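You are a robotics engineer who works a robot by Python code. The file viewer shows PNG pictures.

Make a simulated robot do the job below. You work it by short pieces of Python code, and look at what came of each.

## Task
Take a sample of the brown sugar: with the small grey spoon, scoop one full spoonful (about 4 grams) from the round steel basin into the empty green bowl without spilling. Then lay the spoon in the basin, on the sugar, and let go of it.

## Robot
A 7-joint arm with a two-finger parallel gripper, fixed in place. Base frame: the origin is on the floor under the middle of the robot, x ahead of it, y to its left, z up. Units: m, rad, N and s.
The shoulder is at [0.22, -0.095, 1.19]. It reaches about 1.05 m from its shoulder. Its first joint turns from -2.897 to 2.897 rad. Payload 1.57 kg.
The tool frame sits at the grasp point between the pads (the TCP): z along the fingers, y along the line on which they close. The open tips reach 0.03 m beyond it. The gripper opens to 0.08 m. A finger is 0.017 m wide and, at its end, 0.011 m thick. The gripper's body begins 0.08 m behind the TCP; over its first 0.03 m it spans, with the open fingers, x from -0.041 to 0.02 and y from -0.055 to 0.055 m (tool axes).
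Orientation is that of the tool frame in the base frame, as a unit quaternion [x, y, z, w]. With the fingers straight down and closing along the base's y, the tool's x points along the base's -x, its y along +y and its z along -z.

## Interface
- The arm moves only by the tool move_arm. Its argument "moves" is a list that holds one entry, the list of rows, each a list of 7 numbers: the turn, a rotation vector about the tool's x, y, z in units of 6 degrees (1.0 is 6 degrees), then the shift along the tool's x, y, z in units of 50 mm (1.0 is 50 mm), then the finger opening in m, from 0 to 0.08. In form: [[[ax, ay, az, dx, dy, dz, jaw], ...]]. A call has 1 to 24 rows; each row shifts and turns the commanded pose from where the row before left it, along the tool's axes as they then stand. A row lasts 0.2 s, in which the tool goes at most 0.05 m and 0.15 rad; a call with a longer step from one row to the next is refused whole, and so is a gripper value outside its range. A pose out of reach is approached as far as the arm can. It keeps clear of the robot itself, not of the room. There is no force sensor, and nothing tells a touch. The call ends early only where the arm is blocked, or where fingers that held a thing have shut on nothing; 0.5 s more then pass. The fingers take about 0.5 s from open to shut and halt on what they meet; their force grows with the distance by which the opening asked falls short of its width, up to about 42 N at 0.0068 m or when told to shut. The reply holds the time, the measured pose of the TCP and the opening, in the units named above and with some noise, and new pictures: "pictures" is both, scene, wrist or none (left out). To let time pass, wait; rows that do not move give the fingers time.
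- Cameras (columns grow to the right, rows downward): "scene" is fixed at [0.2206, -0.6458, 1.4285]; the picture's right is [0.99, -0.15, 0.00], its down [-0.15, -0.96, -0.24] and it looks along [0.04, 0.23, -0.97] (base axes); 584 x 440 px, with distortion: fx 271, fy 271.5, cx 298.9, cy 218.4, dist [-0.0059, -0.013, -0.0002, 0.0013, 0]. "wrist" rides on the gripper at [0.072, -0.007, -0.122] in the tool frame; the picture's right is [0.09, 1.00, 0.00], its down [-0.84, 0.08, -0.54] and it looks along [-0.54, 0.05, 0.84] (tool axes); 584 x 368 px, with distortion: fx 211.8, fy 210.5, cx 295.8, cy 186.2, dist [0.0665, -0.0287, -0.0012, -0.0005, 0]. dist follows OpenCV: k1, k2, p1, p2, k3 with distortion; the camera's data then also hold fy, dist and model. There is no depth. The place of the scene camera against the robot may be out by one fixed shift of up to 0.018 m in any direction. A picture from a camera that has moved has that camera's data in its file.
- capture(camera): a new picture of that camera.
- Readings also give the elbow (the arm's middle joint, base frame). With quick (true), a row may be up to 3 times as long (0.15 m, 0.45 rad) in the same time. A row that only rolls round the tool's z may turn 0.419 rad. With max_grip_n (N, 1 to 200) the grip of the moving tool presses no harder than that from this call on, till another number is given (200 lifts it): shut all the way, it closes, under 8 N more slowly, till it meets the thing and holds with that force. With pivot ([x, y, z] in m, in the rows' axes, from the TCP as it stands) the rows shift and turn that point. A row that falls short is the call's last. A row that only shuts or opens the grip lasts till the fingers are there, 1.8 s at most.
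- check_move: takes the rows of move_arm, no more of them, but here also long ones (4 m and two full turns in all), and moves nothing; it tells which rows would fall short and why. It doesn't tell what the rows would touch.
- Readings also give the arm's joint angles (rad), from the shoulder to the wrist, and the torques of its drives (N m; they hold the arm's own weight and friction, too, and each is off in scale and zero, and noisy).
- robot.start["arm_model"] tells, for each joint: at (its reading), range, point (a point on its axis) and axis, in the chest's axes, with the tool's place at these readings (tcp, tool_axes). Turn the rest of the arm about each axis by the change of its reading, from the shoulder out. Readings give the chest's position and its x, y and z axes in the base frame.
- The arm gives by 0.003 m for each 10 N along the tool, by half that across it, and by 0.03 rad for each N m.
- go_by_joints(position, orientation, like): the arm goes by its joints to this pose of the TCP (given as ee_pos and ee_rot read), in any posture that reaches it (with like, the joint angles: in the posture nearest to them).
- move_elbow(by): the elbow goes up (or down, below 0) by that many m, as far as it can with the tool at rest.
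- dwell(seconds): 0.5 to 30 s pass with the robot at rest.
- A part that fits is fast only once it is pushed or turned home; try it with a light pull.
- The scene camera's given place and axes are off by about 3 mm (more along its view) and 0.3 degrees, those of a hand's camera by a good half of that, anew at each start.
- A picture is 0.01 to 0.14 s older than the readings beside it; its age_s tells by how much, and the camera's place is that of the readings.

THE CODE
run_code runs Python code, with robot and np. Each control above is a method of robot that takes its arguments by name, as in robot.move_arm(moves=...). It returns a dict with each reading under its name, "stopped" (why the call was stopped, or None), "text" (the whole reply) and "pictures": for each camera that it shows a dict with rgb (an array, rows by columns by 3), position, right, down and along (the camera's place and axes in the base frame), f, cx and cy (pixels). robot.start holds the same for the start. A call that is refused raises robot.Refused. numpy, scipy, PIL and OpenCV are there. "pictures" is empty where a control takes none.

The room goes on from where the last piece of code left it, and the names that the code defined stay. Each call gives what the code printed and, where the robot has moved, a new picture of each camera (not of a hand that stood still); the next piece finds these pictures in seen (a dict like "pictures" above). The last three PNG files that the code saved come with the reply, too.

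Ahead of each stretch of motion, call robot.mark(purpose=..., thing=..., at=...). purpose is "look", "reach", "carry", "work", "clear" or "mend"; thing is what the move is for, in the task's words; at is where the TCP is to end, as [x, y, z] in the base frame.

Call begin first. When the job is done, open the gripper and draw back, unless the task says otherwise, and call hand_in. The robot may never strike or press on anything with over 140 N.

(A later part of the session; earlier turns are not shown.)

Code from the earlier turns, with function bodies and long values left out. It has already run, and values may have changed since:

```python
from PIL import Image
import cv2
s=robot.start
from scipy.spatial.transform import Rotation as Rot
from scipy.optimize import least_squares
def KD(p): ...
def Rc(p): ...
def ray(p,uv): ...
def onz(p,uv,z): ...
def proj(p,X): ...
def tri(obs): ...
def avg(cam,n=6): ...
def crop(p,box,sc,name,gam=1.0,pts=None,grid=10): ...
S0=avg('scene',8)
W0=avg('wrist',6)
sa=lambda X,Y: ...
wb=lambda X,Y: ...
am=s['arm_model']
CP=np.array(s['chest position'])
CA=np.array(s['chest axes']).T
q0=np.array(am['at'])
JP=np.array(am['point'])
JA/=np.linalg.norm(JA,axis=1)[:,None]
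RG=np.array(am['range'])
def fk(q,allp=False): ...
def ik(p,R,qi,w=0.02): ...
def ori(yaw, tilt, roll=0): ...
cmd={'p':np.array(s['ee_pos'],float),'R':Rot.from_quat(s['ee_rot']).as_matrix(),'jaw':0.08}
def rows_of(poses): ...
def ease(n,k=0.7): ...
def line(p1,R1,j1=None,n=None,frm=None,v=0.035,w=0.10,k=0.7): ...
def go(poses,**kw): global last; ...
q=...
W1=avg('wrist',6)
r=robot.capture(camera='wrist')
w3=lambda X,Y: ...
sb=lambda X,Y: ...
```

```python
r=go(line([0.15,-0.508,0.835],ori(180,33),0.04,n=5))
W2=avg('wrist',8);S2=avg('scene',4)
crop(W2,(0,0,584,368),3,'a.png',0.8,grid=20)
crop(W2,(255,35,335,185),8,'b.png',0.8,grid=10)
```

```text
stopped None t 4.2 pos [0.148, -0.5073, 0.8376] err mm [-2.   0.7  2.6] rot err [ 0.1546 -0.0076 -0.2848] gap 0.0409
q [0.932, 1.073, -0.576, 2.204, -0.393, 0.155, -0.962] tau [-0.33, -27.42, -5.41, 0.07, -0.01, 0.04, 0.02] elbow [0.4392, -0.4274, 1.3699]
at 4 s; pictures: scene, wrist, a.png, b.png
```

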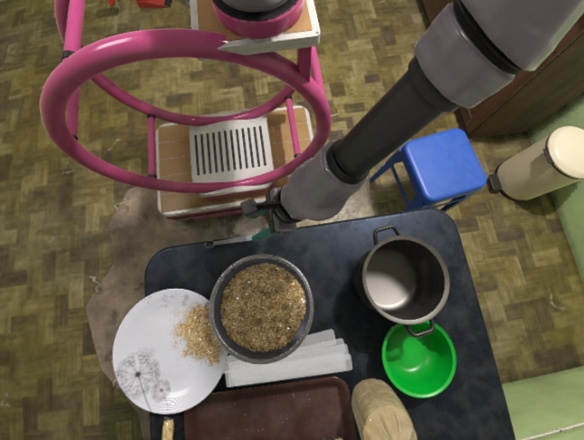

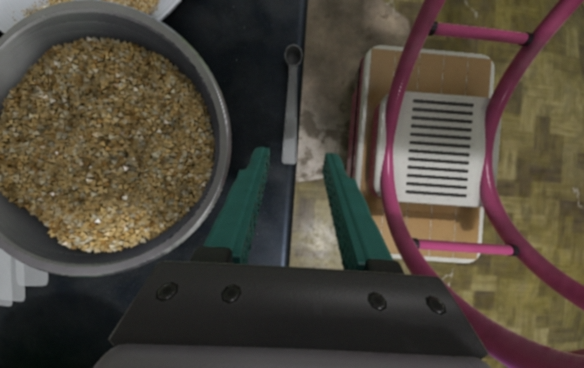

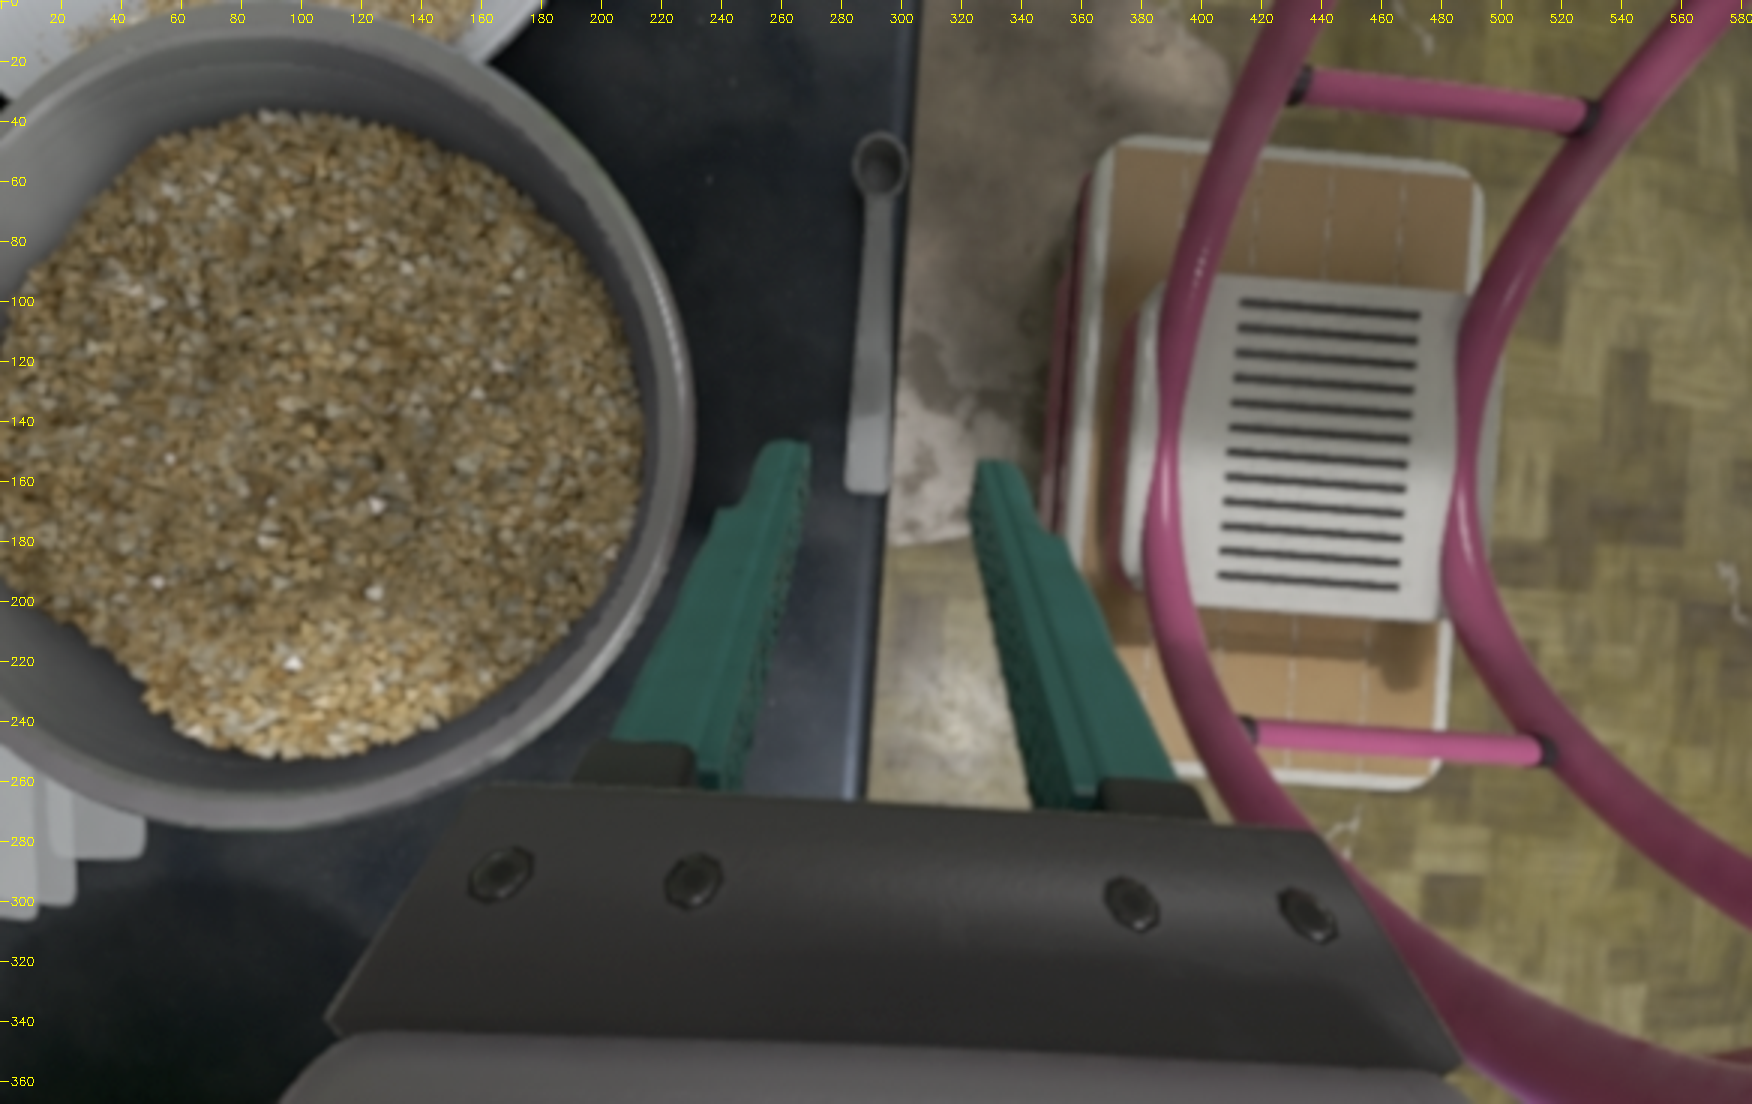

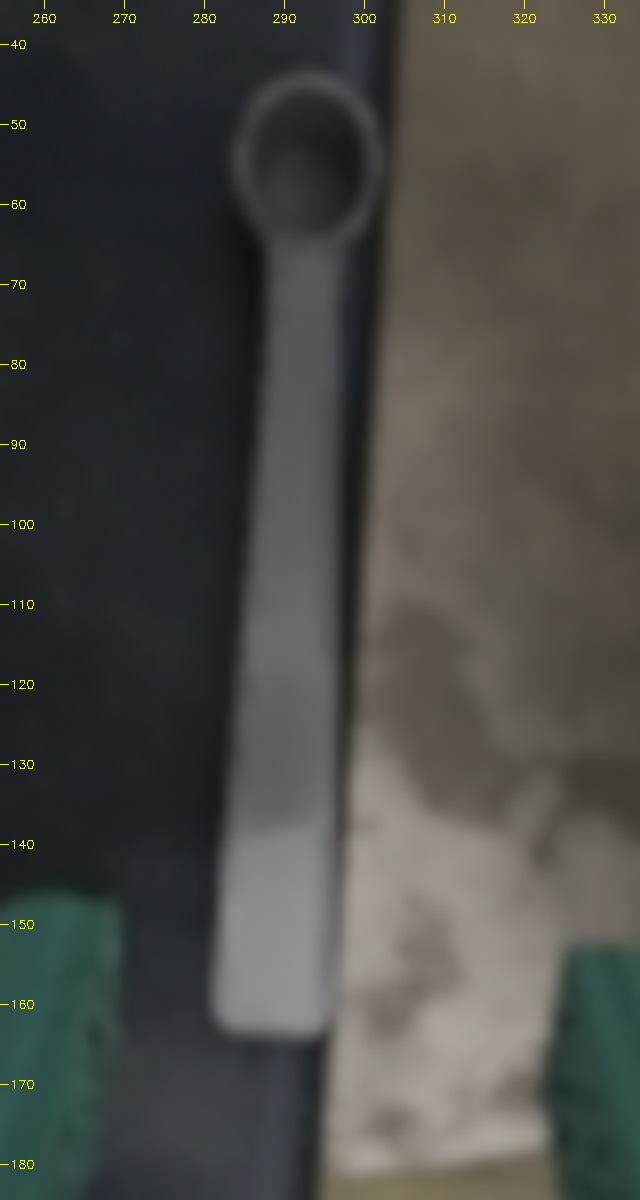

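```python
for i in range(4):
    p=robot.capture(camera='wrist')['pictures']['wrist'];print(p['position'],p['along'],p['right'])
print(W2['position'],last['ee_pos'],last['ee_rot'])
w8=lambda X,Y:(255+X/8-.5,35+Y/8-.5)
print('handle end',tri([(W2,w8(271,1037)),(W1,w3(856,263))]))
print('bowl',tri([(W2,w8(307,162)),(S0,(208.6,243.7))]))
print('paper C',tri([(W2,w3(76,906)),(W1,w3(271,573))]))
print('paper D',tri([(W2,w3(146,857)),(W1,w3(322,538))]))
crop(W1,(265,60,305,100),20,'a.png',0.8,grid=5)
crop(W2,(245,135,360,195),12,'b.png',0.7,grid=5)
crop(S2,(195,185,305,260),12,'c.png',0.7,grid=5)
```

```text
[ 0.1556 -0.5144  0.977 ] [-0.0044  0.0546 -0.9985] [-0.073   0.9958  0.0549]
[ 0.1556 -0.5144  0.977 ] [-0.0044  0.0546 -0.9985] [-0.073   0.9958  0.0549]
[ 0.1556 -0.5144  0.977 ] [-0.0044  0.0546 -0.9985] [-0.073   0.9958  0.0549]
[ 0.1556 -0.5144  0.977 ] [-0.0044  0.0546 -0.9985] [-0.073   0.9958  0.0549]
[ 0.1556 -0.5144  0.977 ] [0.148, -0.5073, 0.8376] [0.002, 0.959, 0.002, -0.284]
handle end (array([ 0.1296, -0.5107,  0.7338]), [array([ 0.6, -0.1]), array([-0.5,  0.1])])
bowl (array([ 0.008 , -0.5134,  0.7387]), [array([ 1.7, -1.3]), array([0.6, 0.7])])
paper C (array([ 0.3031, -0.7875,  0.7237]), [array([-0.5, -0.1]), array([0.4, 0.1])])
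paper D (array([ 0.284 , -0.765 ,  0.7211]), [array([-0.6, -0.1]), array([0.5, 0.2])])
at 4 s; pictures: a.png, b.png, c.png
```

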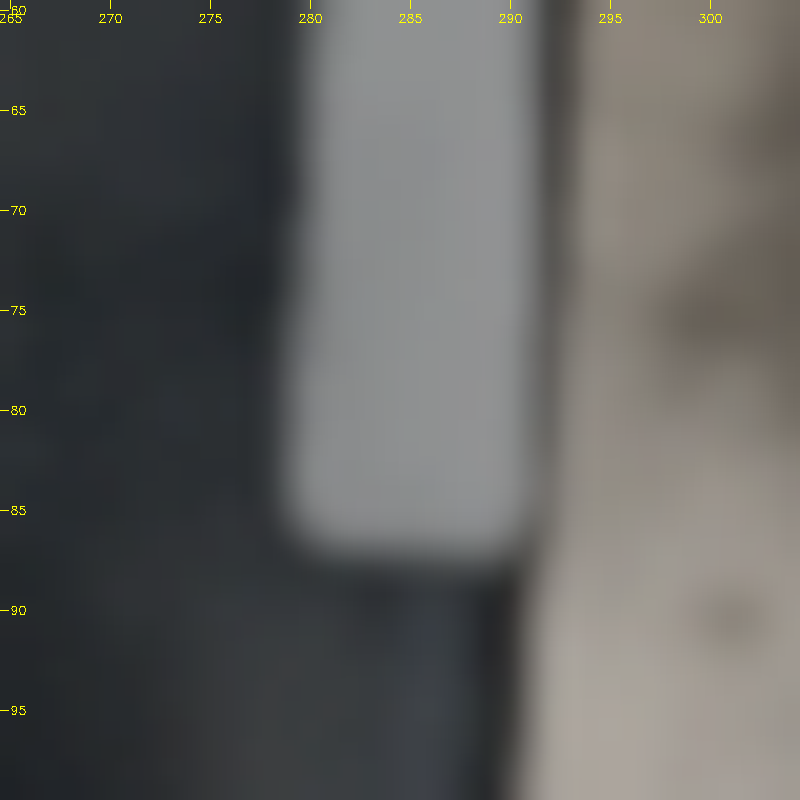

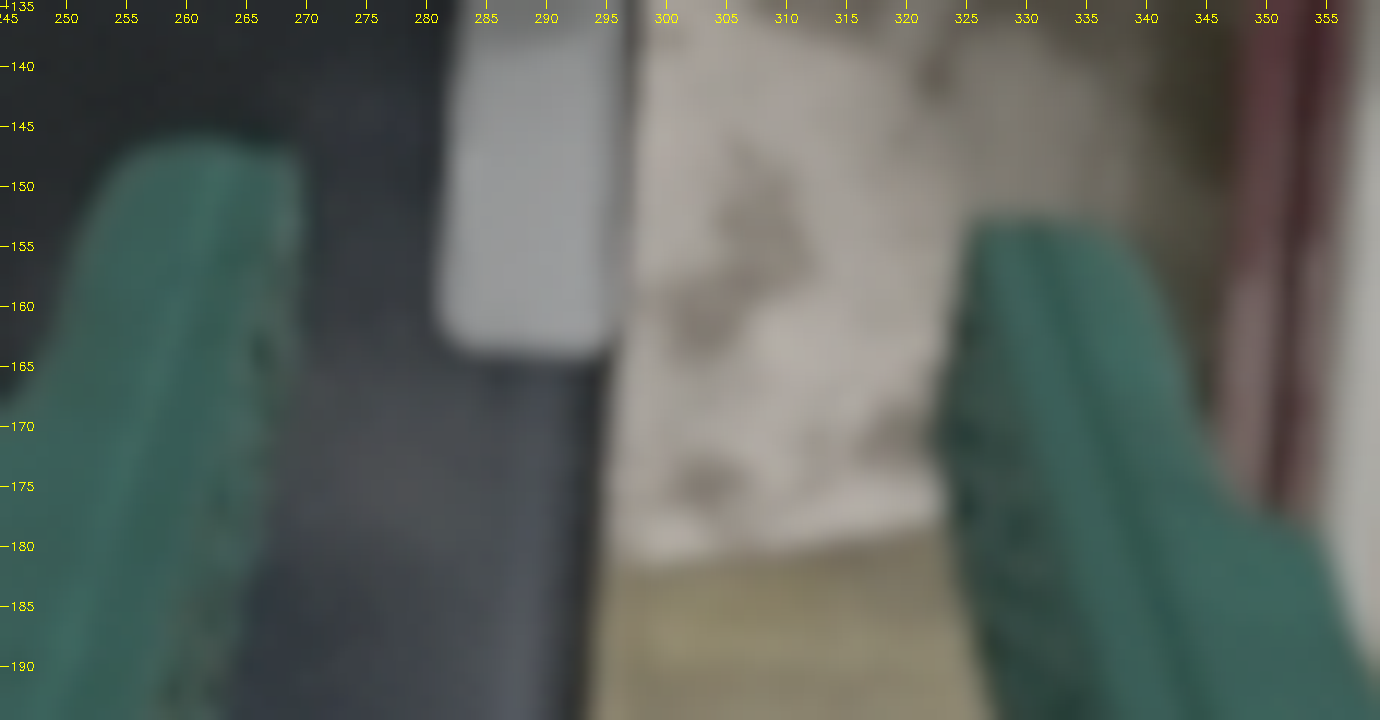

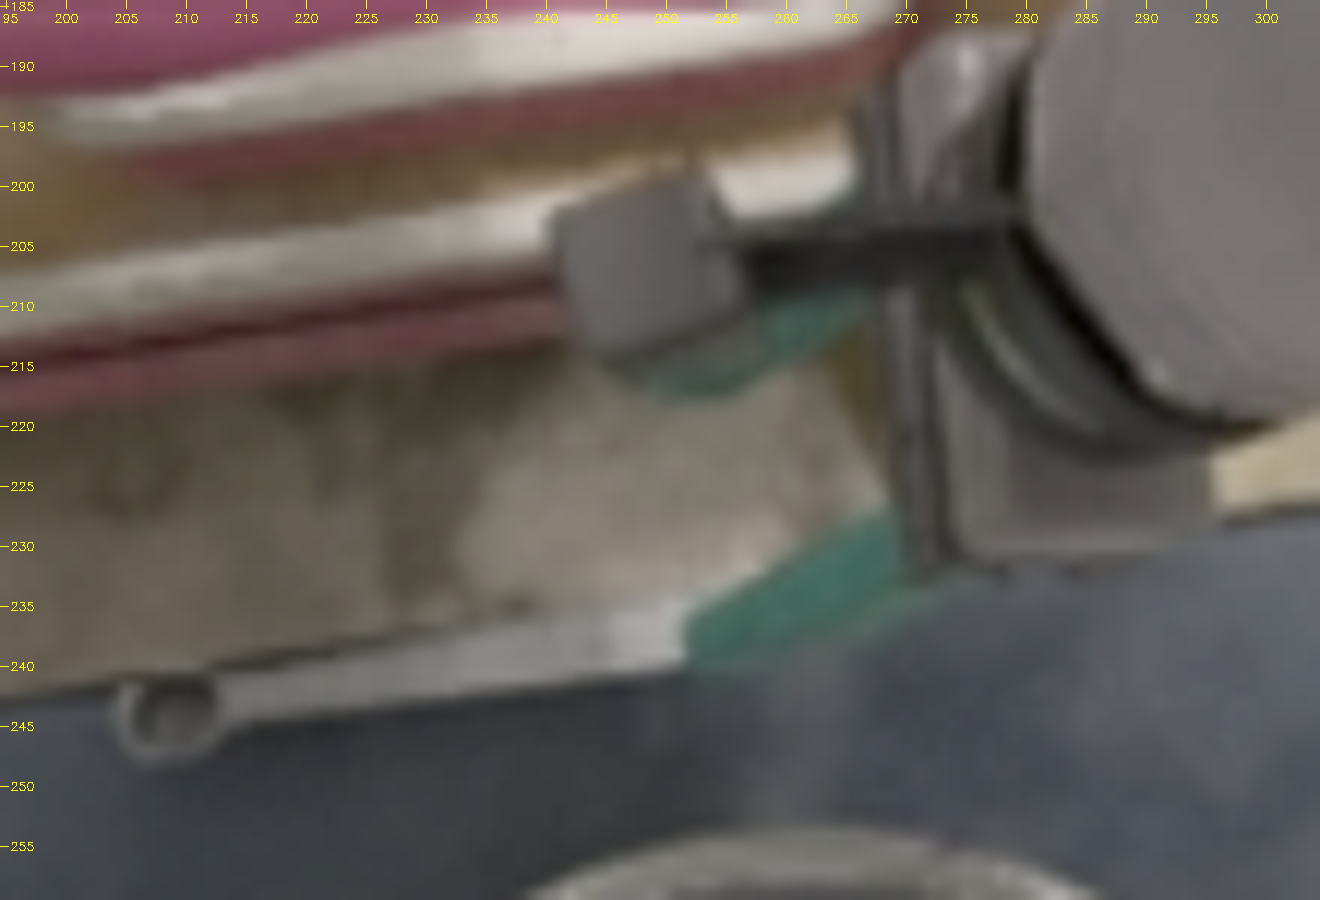

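```python
def ortho(p,z,xr,yr,res):
    xs=np.arange(xr[0],xr[1],res);ys=np.arange(yr[1],yr[0],-res)
    X,Y=np.meshgrid(xs,ys);Z=np.broadcast_to(z,X.shape)
    Pw=np.c_[X.ravel(),Y.ravel(),Z.ravel()]
    Xc=(Pw-p['position'])@Rc(p);n=Xc[:,:2]/Xc[:,2:];r2=(n**2).sum(1);k1,k2,p1,p2,_=p['dist']
    f=1+k1*r2+k2*r2**2
    u=p['f']*(n[:,0]*f+2*p1*n[:,0]*n[:,1]+p2*(r2+2*n[:,0]**2))+p['cx'];v=p['fy']*(n[:,1]*f+p1*(r2+2*n[:,1]**2)+2*p2*n[:,0]*n[:,1])+p['cy']
    u=u.reshape(X.shape).astype(np.float32);v=v.reshape(X.shape).astype(np.float32)
    h,w=p['rgb'].shape[:2]
    ok=((Xc[:,2]>0)&(r2<3.0)).reshape(X.shape)&(u>1)&(u<w-2)&(v>1)&(v<h-2)
    im=cv2.remap(p['rgb'],u,v,cv2.INTER_CUBIC)*ok[...,None]
    return im,ok,xs,ys
ims=[ortho(p,0.721,(-0.1,0.66),(-1.02,-0.46),0.001)[0] for p in(S0,W0,W1,W2)]
o=np.vstack([np.hstack(ims[:2]),np.hstack(ims[2:])])
Image.fromarray((255*(o/255.)**.6).astype(np.uint8)).save('a.png')
def hp(im,s1=0.8,s2=6):
    g=np.log(im.astype(np.float32).mean(2)+8);return cv2.GaussianBlur(g,(0,0),s1)-cv2.GaussianBlur(g,(0,0),s2)
def match(pa,pb,z,xr,yr,res,win=12,sr=8,step=12,th=0.8,s1=0.8,s2=6):
    A,oa,xs,ys=ortho(pa,z,xr,yr,res);B,ob,_,_=ortho(pb,z,xr,yr,res);a,b=hp(A,s1,s2),hp(B,s1,s2);out=[]
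    m=win+sr
    for i in range(m,len(ys)-m,step):
        for j in range(m,len(xs)-m,step):
            if not(oa[i-m:i+m+1,j-m:j+m+1].all() and ob[i-m:i+m+1,j-m:j+m+1].all()):continue
            t=a[i-win:i+win+1,j-win:j+win+1]
            gy,gx=np.gradient(t);ev=np.linalg.eigvalsh([[(gx*gx).sum(),(gx*gy).sum()],[(gx*gy).sum(),(gy*gy).sum()]])
            if ev[0]<0.25*ev[1]:continue
            c=cv2.matchTemplate(b[i-m:i+m+1,j-m:j+m+1],t,cv2.TM_CCOEFF_NORMED);y,x=np.unravel_index(c.argmax(),c.shape)
            if c[y,x]<th or min(y,x)<1 or max(y,x)>2*sr-1:continue
            dx=.5*(c[y,x-1]-c[y,x+1])/(c[y,x-1]-2*c[y,x]+c[y,x+1]);dy=.5*(c[y-1,x]-c[y+1,x])/(c[y-1,x]-2*c[y,x]+c[y+1,x])
            out.append((proj(pa,[xs[j],ys[i],z])[0],proj(pb,[xs[j]+(x+dx-sr)*res,ys[i]-(y+dy-sr)*res,z])[0],c[y,x]))
    return out
V={'S':S0,'0':W0,'1':W1,'2':W2}
MF={};MT={}
for a,b in [('S','0'),('S','1'),('S','2'),('0','1'),('1','2'),('0','2')]:
    MF[a,b]=match(V[a],V[b],0.0,(-0.9,1.5),(-0.55,1.0),0.004,th=0.8)
    MT[a,b]=match(V[a],V[b],0.721,(-0.1,0.66),(-1.02,-0.49),0.0012,th=0.75,s1=1.8,s2=8,win=14)
    zz=[tri([(V[a],u),(V[b],v)])[0][2] for u,v,c in MF[a,b]];zt=[tri([(V[a],u),(V[b],v)])[0][2] for u,v,c in MT[a,b]]
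    print(a,b,len(zz),np.percentile(zz,[25,50,75]) if zz else'',len(zt),np.percentile(zt,[25,50,75]) if zt else'')
```

```text
S 0 183 [-0.1809 -0.1414  0.0296] 49 [0.7262 0.73   0.7331]
S 1 160 [-0.0592 -0.0334 -0.0035] 68 [0.7245 0.7267 0.7291]
S 2 109 [-0.0442 -0.0368  0.0089] 32 [0.7219 0.7242 0.7284]
0 1 100 [0.0039 0.0102 0.0138] 11 [0.7208 0.7228 0.7244]
1 2 157 [0.0186 0.0209 0.0641] 30 [0.7218 0.7228 0.7337]
0 2 38 [0.0138 0.0178 0.0191] 0
at 4 s; pictures: a.png
```

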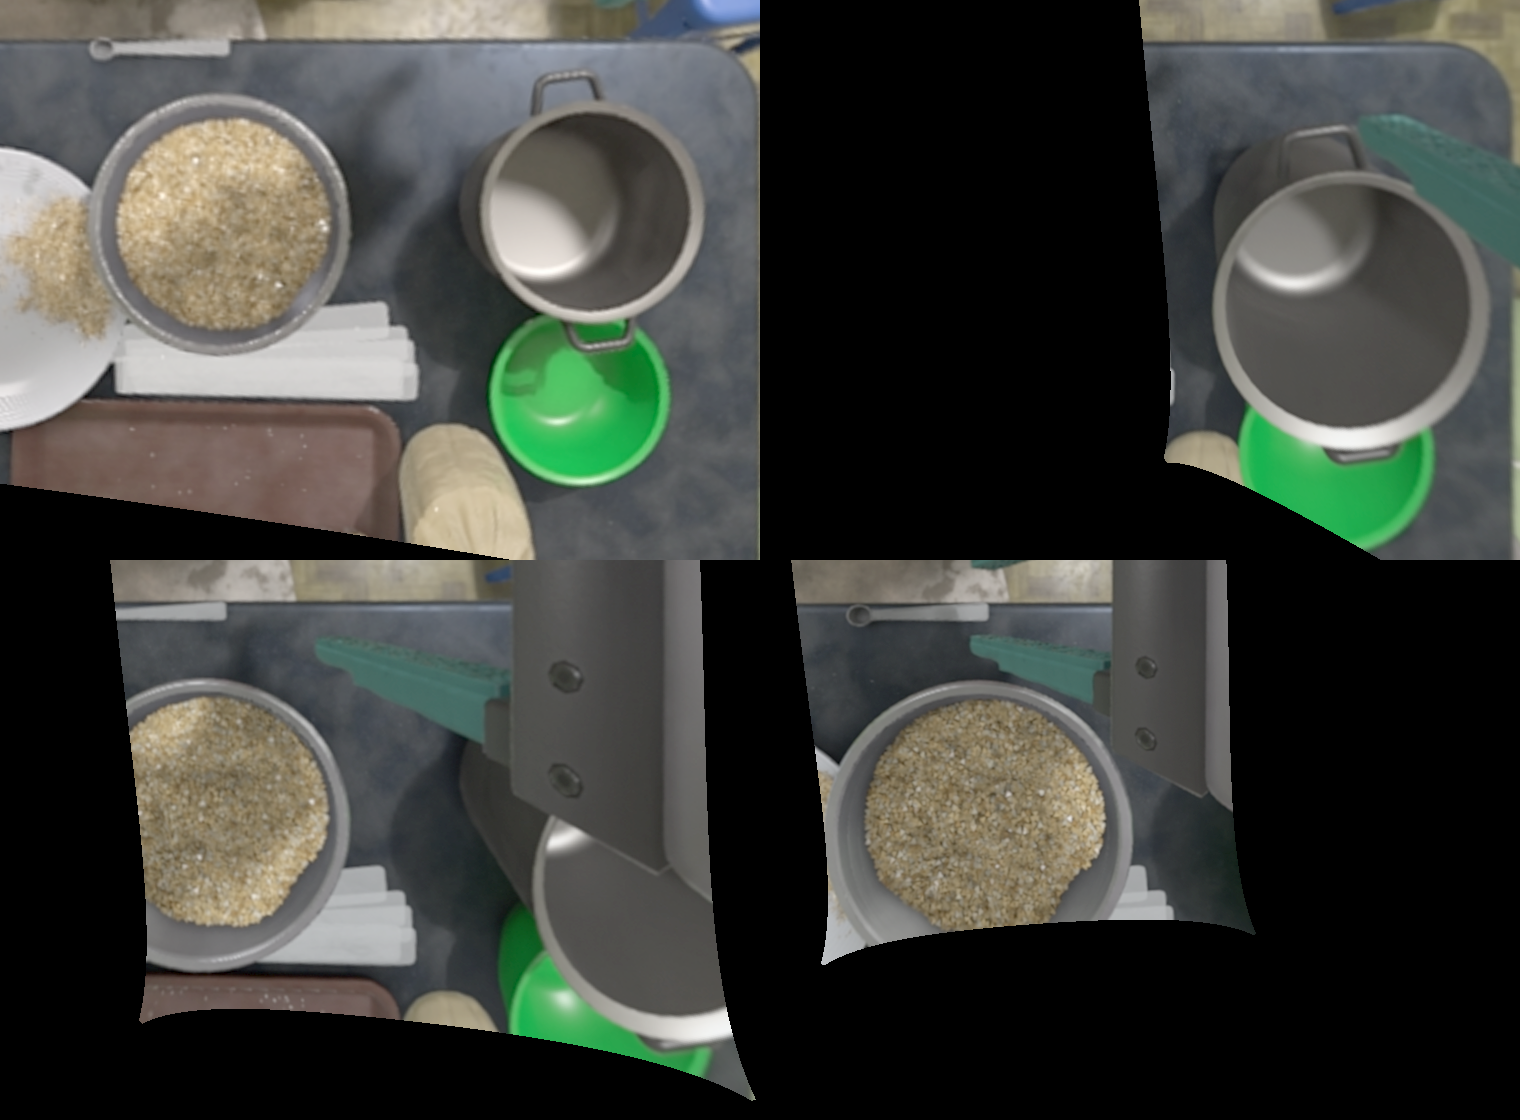

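```python
MS={}
for a,b in [('1','2'),('S','1'),('S','2')]:
    MS[a,b]=match(V[a],V[b],0.775,(0.0,0.24),(-0.8,-0.56),0.001,th=0.6,s1=1.0 if a!='S' else 1.6,s2=4,win=10,sr=10,step=7)
    print(a,b,len(MS[a,b]))
def adj(x,names=None):
    out={}
    for i,(k,p) in enumerate(V.items()):
        q=dict(p);R=Rc(p);pos=np.array(p['position'],float)
        d=x[7+6*i:13+6*i]
        if k!='S':
            pos=pos+R@x[1:4];R=R@Rot.from_rotvec(x[4:7]).as_matrix()
        R=Rot.from_rotvec(d[3:]).as_matrix()@R;pos=pos+d[:3]
        q.update(position=pos,right=R[:,0],down=R[:,1],along=R[:,2]);out[k]=q
    return out
def arr(m):return np.array([a for a,b,c in m]),np.array([b for a,b,c in m])
def ontable(a,m):
    if not m:return m
    X=onz(V[a],arr(m)[0],0.721)
    ok=(np.hypot(X[:,0]-.12,X[:,1]+.69)>.15)&~((X[:,1]<-.745)&(X[:,0]<.335))&(X[:,1]<-.53)&~((X[:,0]<0.02)&(X[:,1]<-.59))
    return [mm for mm,o in zip(m,ok) if o]
def BA():
    MT2={k:ontable(k[0],m) for k,m in MT.items()}
    def res(x,parts=False):
        C=adj(x);rs=[];info={}
        for nm,M,z in(('F',MF,0.),('T',MT2,x[0])):
            for (a,b),m in M.items():
                if not m:continue
                u,v=arr(m);e=(proj(C[a],onz(C[b],v,z))-u);n=np.linalg.norm(e,axis=1,keepdims=True)+1e-9
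                info[nm,a,b]=(len(n),int((n<.5).sum()),round(float(np.median(n)),2))
                rs.append((e/n*np.sqrt(np.log1p((n/sc)**2))).ravel())
        for nm,M in(('S',MS),('Te',MT)):
          for (a,b),m in M.items():
            if not m:continue
            u,v=arr(m);da,db=ray(C[a],u),ray(C[b],v);t=C[b]['position']-C[a]['position'];nn=np.cross(t,db);nn/=np.linalg.norm(nn,axis=1)[:,None]
            e=(nn*da).sum(1)*250;info[nm,a,b]=(len(e),round(float(np.median(abs(e))),2));rs.append(.7*np.sign(e)*np.sqrt(np.log1p((e/sc)**2)))
        pri=[x[1:4]/.002,x[4:7]/.003]
        for i,k in enumerate(V):
            d=x[7+6*i:13+6*i];pri+=[d[:3]/(.008 if k=='S' else .0005),d[3:]/(.005 if k=='S' else .002)]
        return info if parts else np.concatenate(rs+pri)
    x=np.zeros(7+6*len(V));x[0]=.721
    for sc in(2,0.8,0.35):
        x=least_squares(res,x,x_scale=0.002,max_nfev=60).x
    print(x[:7]);print(x[7:].reshape(-1,6));print(res(x,True));return x
xb=BA();C=adj(xb)
print('handle end',tri([(C['2'],(288.3,164.0)),(C['1'],(284.7,87.3))]),tri([(C['2'],(288.3,164.0)),(C['1'],(284.7,87.3)),(C['S'],(256.8,236))]))
print('bowl',tri([(C['2'],w8(307,162)),(C['S'],(208.7,243.7))]))
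```

```text
1 2 282
S 1 195
S 2 166
[ 0.717  -0.0001 -0.0007  0.0034  0.0006 -0.0021  0.0003]
[[-0.0013  0.0002 -0.0053 -0.0073  0.0021  0.0006]
 [ 0.0002  0.0001  0.0002  0.0004  0.0008  0.001 ]
 [ 0.0007 -0.0003 -0.0008 -0.001  -0.0002 -0.0009]
 [-0.0008  0.0002  0.0006 -0.0008 -0.0003  0.    ]]
{('F', 'S', '0'): (183, 168, 0.11), ('F', 'S', '1'): (160, 121, 0.1), ('F', 'S', '2'): (109, 87, 0.12), ('F', '0', '1'): (100, 86, 0.14), ('F', '1', '2'): (157, 114, 0.13), ('F', '0', '2'): (38, 30, 0.13), ('T', 'S', '0'): (49, 31, 0.29), ('T', 'S', '1'): (43, 20, 0.54), ('T', 'S', '2'): (16, 10, 0.36), ('T', '0', '1'): (11, 3, 0.77), ('T', '1', '2'): (10, 5, 0.54), ('S', '1', '2'): (282, 0.11), ('S', 'S', '1'): (195, 0.2), ('S', 'S', '2'): (166, 0.21), ('Te', 'S', '0'): (49, 0.14), ('Te', 'S', '1'): (68, 0.18), ('Te', 'S', '2'): (32, 0.16), ('Te', '0', '1'): (11, 0.57), ('Te', '1', '2'): (30, 0.24)}
handle end (array([ 0.1267, -0.5119,  0.7183]), [array([ 0.1, -0. ]), array([-0.1,  0. ])]) (array([ 0.1264, -0.5119,  0.7168]), [array([ 0. , -0.1]), array([-0.1,  0.1]), array([-0., -0.])])
bowl (array([ 0.0022, -0.5155,  0.7267]), [array([ 0.2, -0.1]), array([0.1, 0.1])])
at 4 s; pictures: none, as the robot has not moved
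```

```python
def toolpose(r):return np.array(r['ee_pos']),Rot.from_quat(r['ee_rot']).as_matrix()
P2,R2=toolpose(last);P0,R0_=toolpose(s)
for p,P,R in((W0,P0,R0_),(W2,P2,R2)):print(R.T@(p['position']-P),'\n',R.T@Rc(p))
camp=(R0_.T@(W0['position']-P0)+R2.T@(W2['position']-P2))/2
camR=Rot.from_matrix([R0_.T@Rc(W0),R2.T@Rc(W2)]).mean().as_matrix()
WT=dict(W2);WT.update(position=camp,right=camR[:,0],down=camR[:,1],along=camR[:,2])
def tips(g):return [[x,y,z] for x in(-.0085,.0085) for y in(-g/2,g/2) for z in(.03,.02,.01,0,-.01,-.02,-.03)]
crop(W0,(205,135,395,235),8,'a.png',0.6,pts=proj(WT,tips(.08)))
crop(W2,(205,135,395,235),8,'b.png',0.6,pts=proj(WT,tips(.04)))
crop(W1,(205,135,395,235),8,'c.png',0.6,pts=proj(WT,tips(.05)))
```

```text
[ 0.072  -0.006  -0.1223] 
 [[ 0.0896 -0.8383 -0.5377]
 [ 0.996   0.0749  0.0492]
 [-0.001  -0.54    0.8417]]
[ 0.0695 -0.0067 -0.1211] 
 [[ 0.0938 -0.8365 -0.5399]
 [ 0.9956  0.0781  0.0519]
 [-0.0013 -0.5424  0.8401]]
at 4 s; pictures: a.png, b.png, c.png
```

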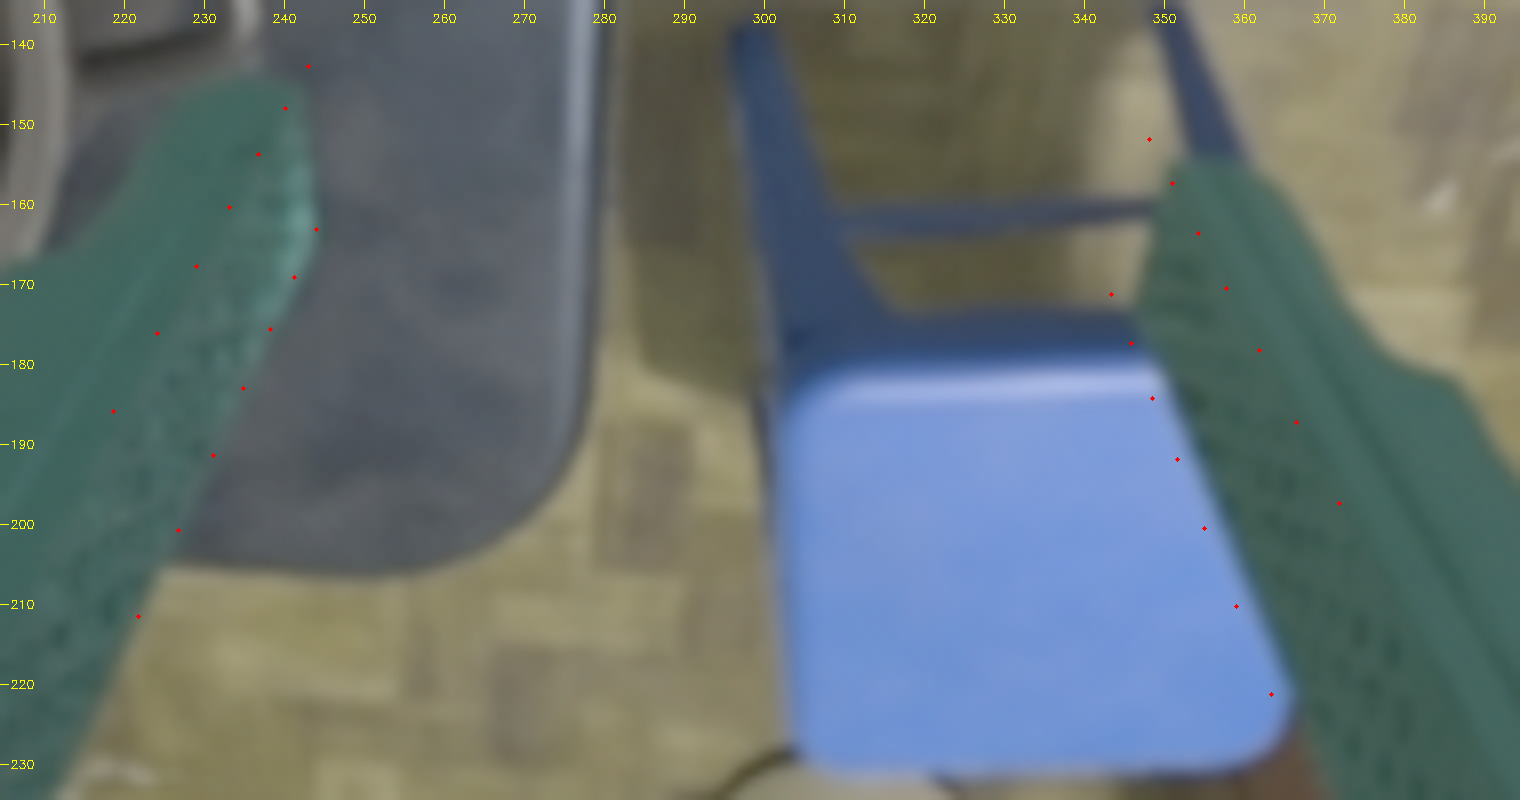

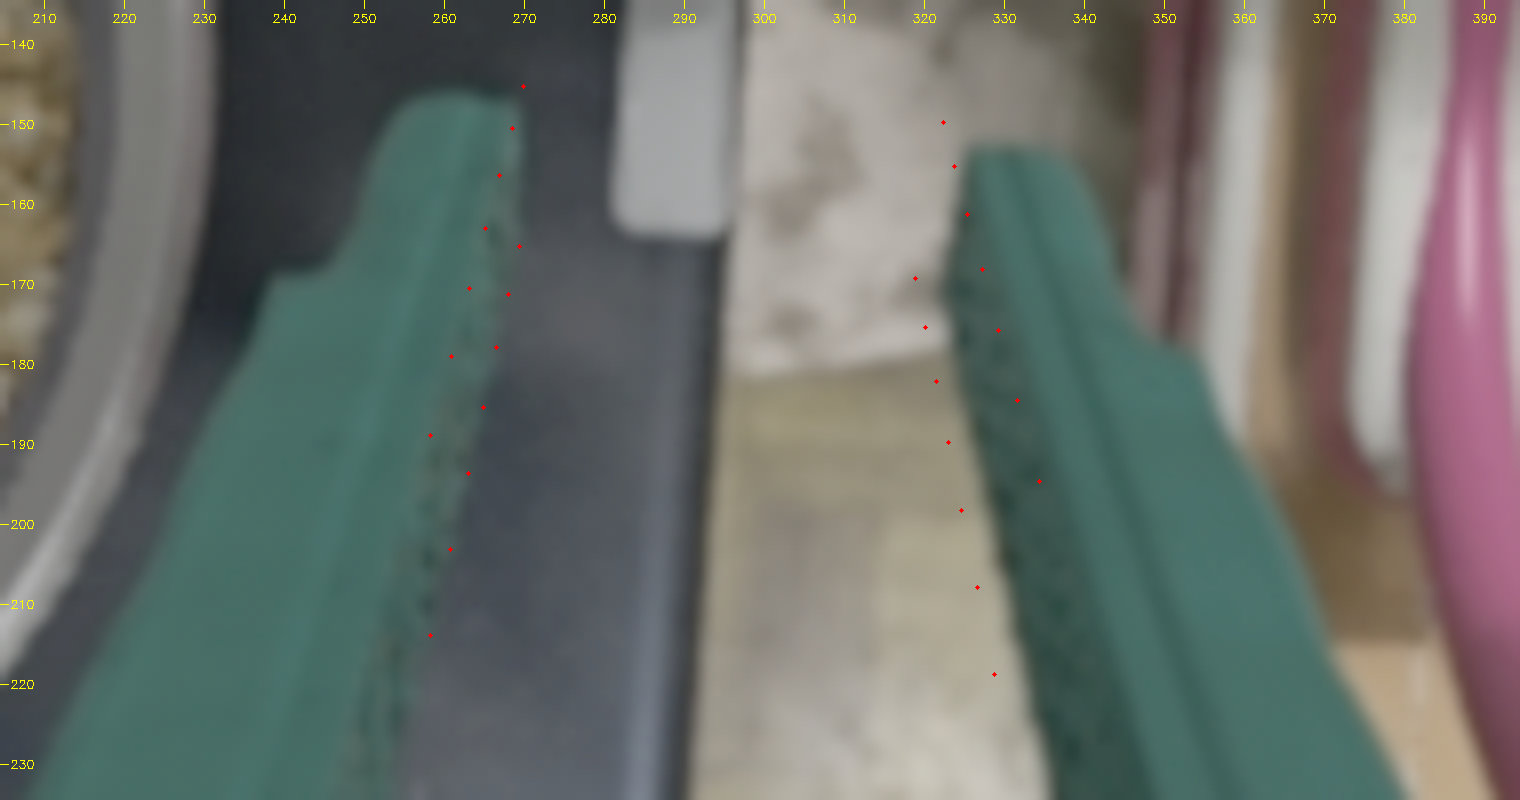

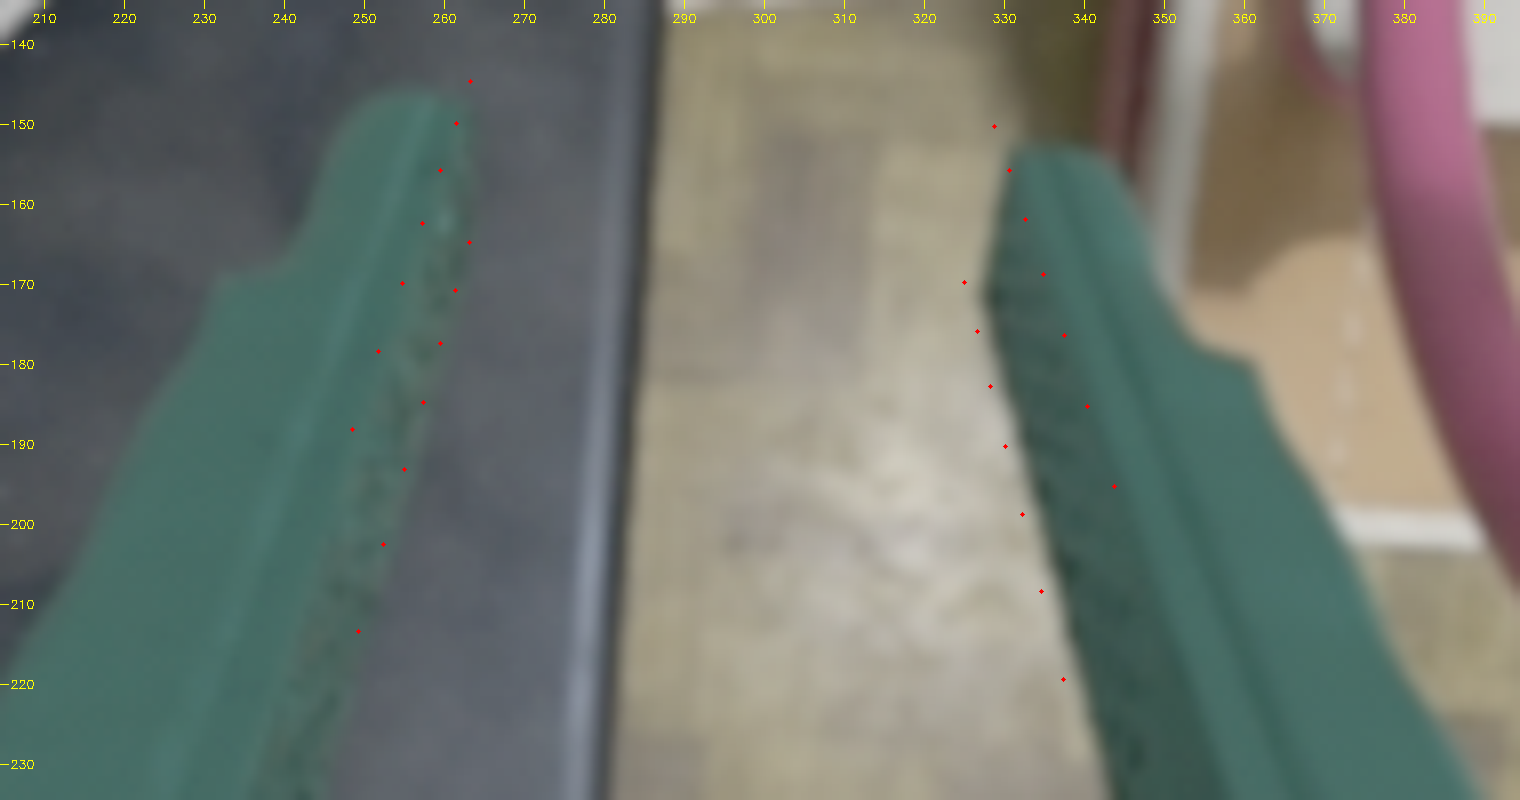

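```python
print('paper C',tri([(C['2'],w3(76,906)),(C['1'],w3(271,573))]))
print('paper D',tri([(C['2'],w3(146,857)),(C['1'],w3(322,538))]))
from scipy.ndimage import map_coordinates
def circ(c,th):return np.c_[c[0]+c[3]*np.cos(th),c[1]+c[3]*np.sin(th),np.full(len(th),c[2])]
def fitc(obs,c0):
    def f(c):return np.concatenate([(np.linalg.norm(onz(p,uv,c[2])[:,:2]-c[:2],axis=1)-c[3])*1000 for p,uv in obs])
    r=least_squares(f,c0,loss='soft_l1');return r.x,r.fun.round(1)
sc_=lambda X,Y:(195+X/8-.5,245+Y/8-.5)
basin,e=fitc([(C['S'],[sc_(*a) for a in[(550,72),(953,500),(535,951),(110,520),(845,205),(250,200),(810,840)]]),
 (C['1'],[w3(*a) for a in[(74,130),(430,477),(718,170),(690,0),(92,0),(640,395),(170,370)]]),
 (C['2'],[w3(*a) for a in[(695,410),(260,829),(0,745),(0,115),(490,65),(620,190),(560,718)]])],[.12,-.68,.8,.11]);print('basin',basin,e)
pot,e=fitc([(C['S'],[sa(*a) for a in[(133,490),(660,530),(380,241),(420,778)]]),(C['0'],[wb(*a) for a in[(490,196),(220,440),(800,966),(1069,740),(420,815)]]),(C['1'],[w3(*a) for a in[(290,811),(41,985)]])],[.42,-.66,.86,.09]);print('pot',pot,e)
green,e=fitc([(C['S'],[sa(*a) for a in[(249,950),(700,995),(495,1220),(320,1140),(650,850)]]),(C['0'],[wb(*a) for a in[(95,263),(380,824),(0,620),(150,755),(0,292)]]),(C['1'],[w3(*a) for a in[(0,750),(100,778),(40,1062)]])],[.46,-.84,.79,.08]);print('green',green,e)
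SP=np.array([tri([(C['1'],u),(C['2'],v)])[0] for u,v,c in MS['1','2']]+[tri([(C['S'],u),(C['2'],v)])[0] for u,v,c in MS['S','2']])
def hmap(SP,xs=np.arange(.03,.22,.015),ys=np.arange(-.59,-.78,-.015),rad=.011):
    print('      ',' '.join('%5.3f'%x for x in xs))
    for y in ys:
        row=[]
        for x in xs:
            m=np.hypot(SP[:,0]-x,SP[:,1]-y)<rad;row.append('%5.0f'%(1000*np.median(SP[m,2])) if m.sum()>0 else'    .')
        print('%.3f'%y,' '.join(row))
hmap(SP)
print('bag base',onz(C['S'],[sb(575,385),sb(412,560)],.716),onz(C['1'],[w3(70,640)],.716))
for z in(.8,.85,.9):print(z,onz(C['S'],[sb(700,600),sb(505,790),sb(935,860)],z).ravel())
```

```text
paper C (array([ 0.3034, -0.791 ,  0.7186]), [array([-0.1, -0. ]), array([0.1, 0. ])])
paper D (array([ 0.2843, -0.7686,  0.7154]), [array([-0.2, -0. ]), array([0.1, 0. ])])
basin [ 0.1247 -0.6858  0.7771  0.1205] [-0.5 -0.1 -1.3 -0.6  0.5 -2.   0.4  0.1 -0.3  0.3  6.5  4.4  0.1  2.3  0.  -1.4 -0.4 -0.6  0.1  0.3  0.2]
pot [ 0.4356 -0.6697  0.857   0.0895] [ 0.4 -0.5 -0.6 -0.1 -0.2 -0.2  0.   0.5  1.1 -0.1 -0.2]
green [ 0.4511 -0.84    0.7877  0.0803] [ 1.7  0.1 -0.4  0.8 -1.1 -0.2  0.4 -0.1  0.6 -2.1  0.  -0.2  0. ]
       0.030 0.045 0.060 0.075 0.090 0.105 0.120 0.135 0.150 0.165 0.180 0.195 0.210
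-0.590     .     .     .     .     .     .   761   763   762   762   760     .   766
-0.605     .     .   758   759   760   759   759   759   760   761   761     .     .
-0.620     .   766   758   759   758   760   761   759   761   763   759   759     .
-0.635     .   756   755   756   756   756   761   761   762   765   776   759   763
-0.650   765   755   755   754   757   756   757   759   759   760   760   760   763
-0.665   758   755   755   757   760   762   762   759   759   762   761   763   764
-0.680   758   757     .   759   763   768   768   766   767   767   768   767   765
-0.695   759   760   761   760   763   768   768   767   768   769   768   767   763
-0.710   759   759   761   760   759     .   764   766   768     .   766   762   761
-0.725   759   759   759   759   754   752   750   756   760   761   762   760   756
-0.740   760   761   758     .   757   754   757   759   759   759   759   752   753
-0.755     .     .     .     .   757   758   759   759   759   759   757   752   752
-0.770     .     .     .     .     .     .     .     .     .     .     .     .     .
bag base [[ 0.3547 -0.8888  0.716 ]
 [ 0.2982 -0.9272  0.716 ]] [[ 0.3465 -0.8941  0.716 ]]
0.8 [ 0.3599 -0.9142  0.8     0.3021 -0.9489  0.8     0.4059 -0.9817  0.8   ]
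0.85 [ 0.3486 -0.8927  0.85    0.2954 -0.9245  0.85    0.3909 -0.9547  0.85  ]
0.9 [ 0.3374 -0.8711  0.9     0.2888 -0.9002  0.9     0.3759 -0.9277  0.9   ]
at 4 s; pictures: none, as the robot has not moved
```

```python
CORNER=np.array([-.0085,0,.03])
Rg=ori(181.6,45)
pg=np.array([0.088,-0.513,0.716])-Rg@CORNER
print(pg)
print(robot.check_move(moves=[rows_of(line(pg,Rg))])['text'])
robot.mark(purpose='reach',thing='small grey spoon',at=[float(v) for v in pg])
r=go(line(pg+[0.004,0,0.022],Rg,0.034,n=5))
W3=avg('wrist',8);S3=avg('scene',4);r3=r
crop(W3,(235,15,365,215),7,'a.png',0.6,grid=10)
```

```text
[ 0.1032 -0.5126  0.7432]
every row is in reach
stopped None t 5.6 pos [0.1055, -0.5108, 0.7676] err mm [-1.6969  1.7755  2.3764] rot err [0.128  0.03   0.2067] gap 0.0338
q [0.826, 1.407, -0.667, 2.075, -0.337, 0.129, -0.845] tau [-0.08, -27.85, -7.44, 1.7, 0.07, 0.2, 0.0] elbow [0.496, -0.4306, 1.2313]
at 6 s; pictures: scene, wrist, a.png
```

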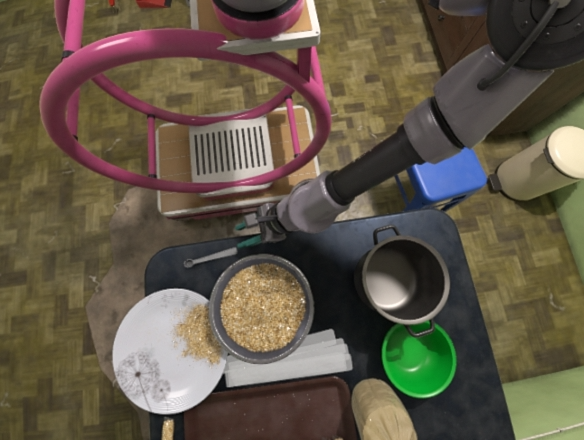

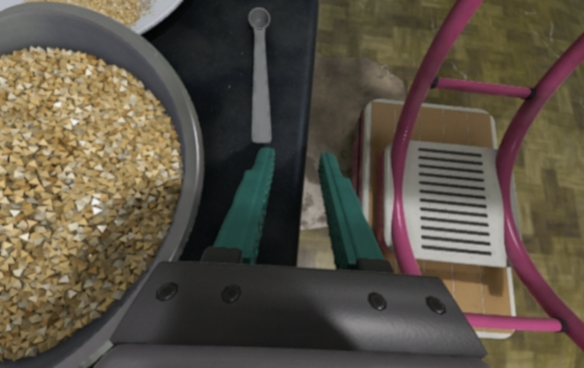

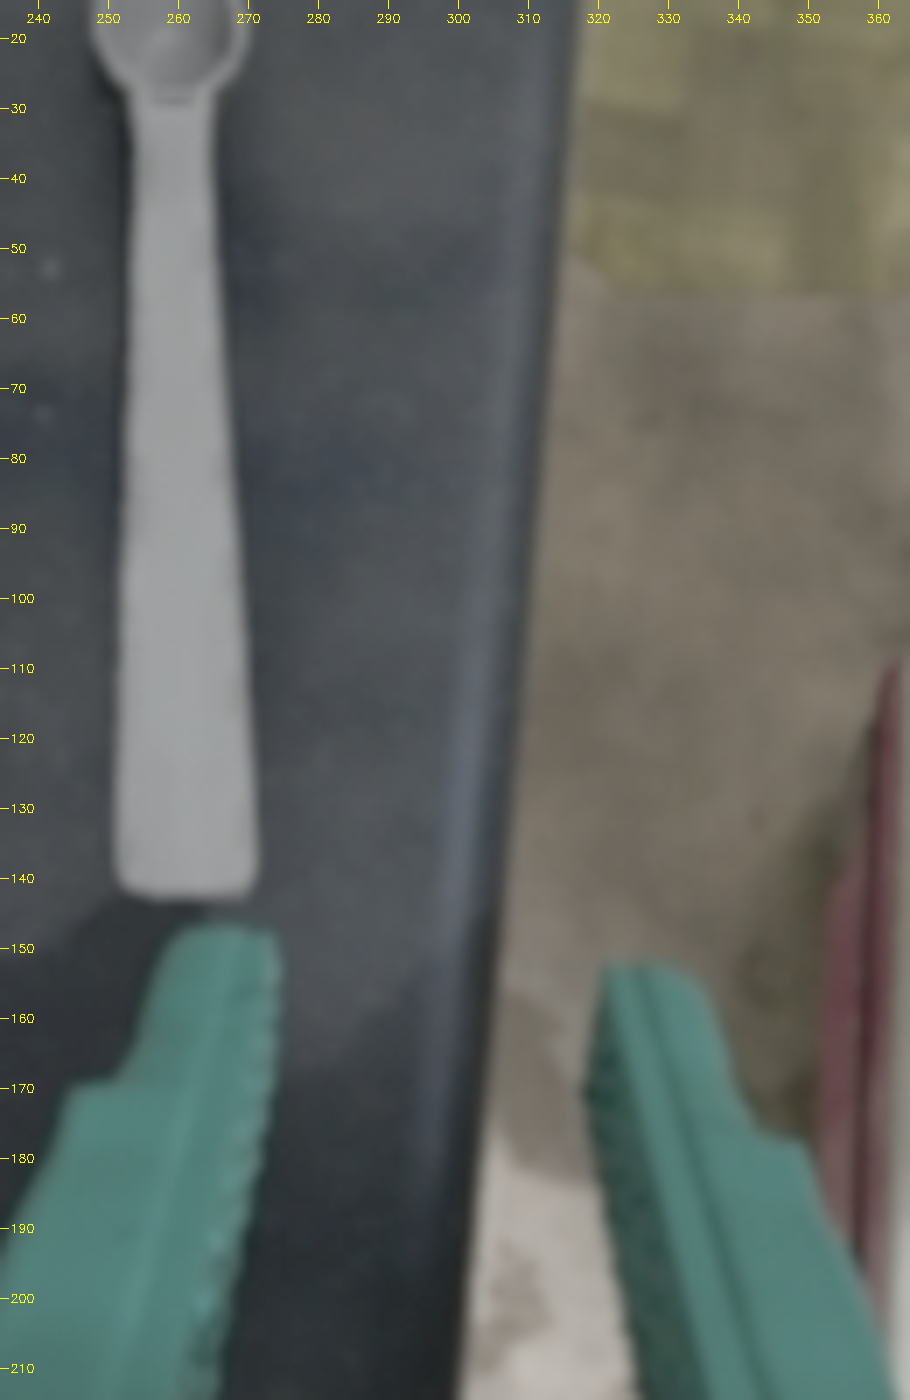

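```python
W3b=avg('wrist',4);print('spoon still? max diff',np.abs(W3b['rgb'][:150,240:280].astype(int)-W3['rgb'][:150,240:280]).mean())
V['3']=W3
for a,b in [('S','3'),('1','3'),('2','3')]:
    MF[a,b]=match(V[a],V[b],0.0,(-0.9,1.5),(-0.55,1.0),0.004,th=0.8)
    MT[a,b]=match(V[a],V[b],0.716,(-0.1,0.66),(-1.02,-0.49),0.0012,th=0.75,s1=1.8,s2=8,win=14)
    MS[a,b]=match(V[a],V[b],0.765,(0.0,0.24),(-0.8,-0.56),0.001,th=0.6,s1=1.0 if a!='S' else 1.6,s2=4,win=10,sr=10,step=7)
xb=BA();C=adj(xb)
print('speck',tri([(C['2'],(235.8,59.6)),(C['3'],(241.7,52.7))]))
crop(W2,(215,40,265,90),14,'a.png',0.5,grid=5)
crop(W3,(220,0,300,80),12,'b.png',0.6,grid=5)
d=np.abs(S3['rgb'].astype(int)-S0['rgb']).clip(0,85).astype(np.uint8)*3
Image.fromarray(np.vstack([d[200:,100:500],S3['rgb'][200:,100:500]])).resize((1200,1440),Image.BICUBIC).save('c.png')
```

```text
spoon still? max diff 0.6233333333333333
[ 0.7158  0.0002 -0.001   0.0046  0.0001 -0.0018  0.0009]
[[-0.0017  0.0005 -0.0068 -0.0069  0.0011  0.0005]
 [-0.      0.0002  0.0001  0.0002  0.0006  0.0012]
 [ 0.001  -0.0001 -0.0008 -0.0011 -0.0005 -0.0006]
 [-0.0003  0.0004  0.0005 -0.0007 -0.0005  0.0004]
 [-0.0007 -0.0005  0.0001  0.      0.0004 -0.0013]]
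{('F', 'S', '0'): (183, 168, 0.12), ('F', 'S', '1'): (160, 121, 0.09), ('F', 'S', '2'): (109, 88, 0.11), ('F', '0', '1'): (100, 86, 0.15), ('F', '1', '2'): (157, 114, 0.14), ('F', '0', '2'): (38, 30, 0.13), ('F', 'S', '3'): (113, 106, 0.15), ('F', '1', '3'): (54, 51, 0.12), ('F', '2', '3'): (128, 69, 0.34), ('T', 'S', '0'): (49, 31, 0.29), ('T', 'S', '1'): (43, 20, 0.57), ('T', 'S', '2'): (16, 10, 0.4), ('T', '0', '1'): (11, 3, 0.77), ('T', '1', '2'): (10, 5, 0.53), ('T', 'S', '3'): (2, 1, 1.24), ('T', '2', '3'): (1, 0, 2.56), ('S', '1', '2'): (282, 0.11), ('S', 'S', '1'): (195, 0.2), ('S', 'S', '2'): (166, 0.2), ('S', 'S', '3'): (103, 0.12), ('S', '1', '3'): (74, 0.09), ('S', '2', '3'): (201, 0.14), ('Te', 'S', '0'): (49, 0.15), ('Te', 'S', '1'): (68, 0.19), ('Te', 'S', '2'): (32, 0.21), ('Te', '0', '1'): (11, 0.58), ('Te', '1', '2'): (30, 0.23), ('Te', 'S', '3'): (3, 1.55), ('Te', '2', '3'): (7, 2.15)}
speck (array([ 0.07  , -0.5468,  0.8232]), [array([9.1, 0.7]), array([-15.4,  -2.6])])
at 6 s; pictures: a.png, b.png, c.png
```

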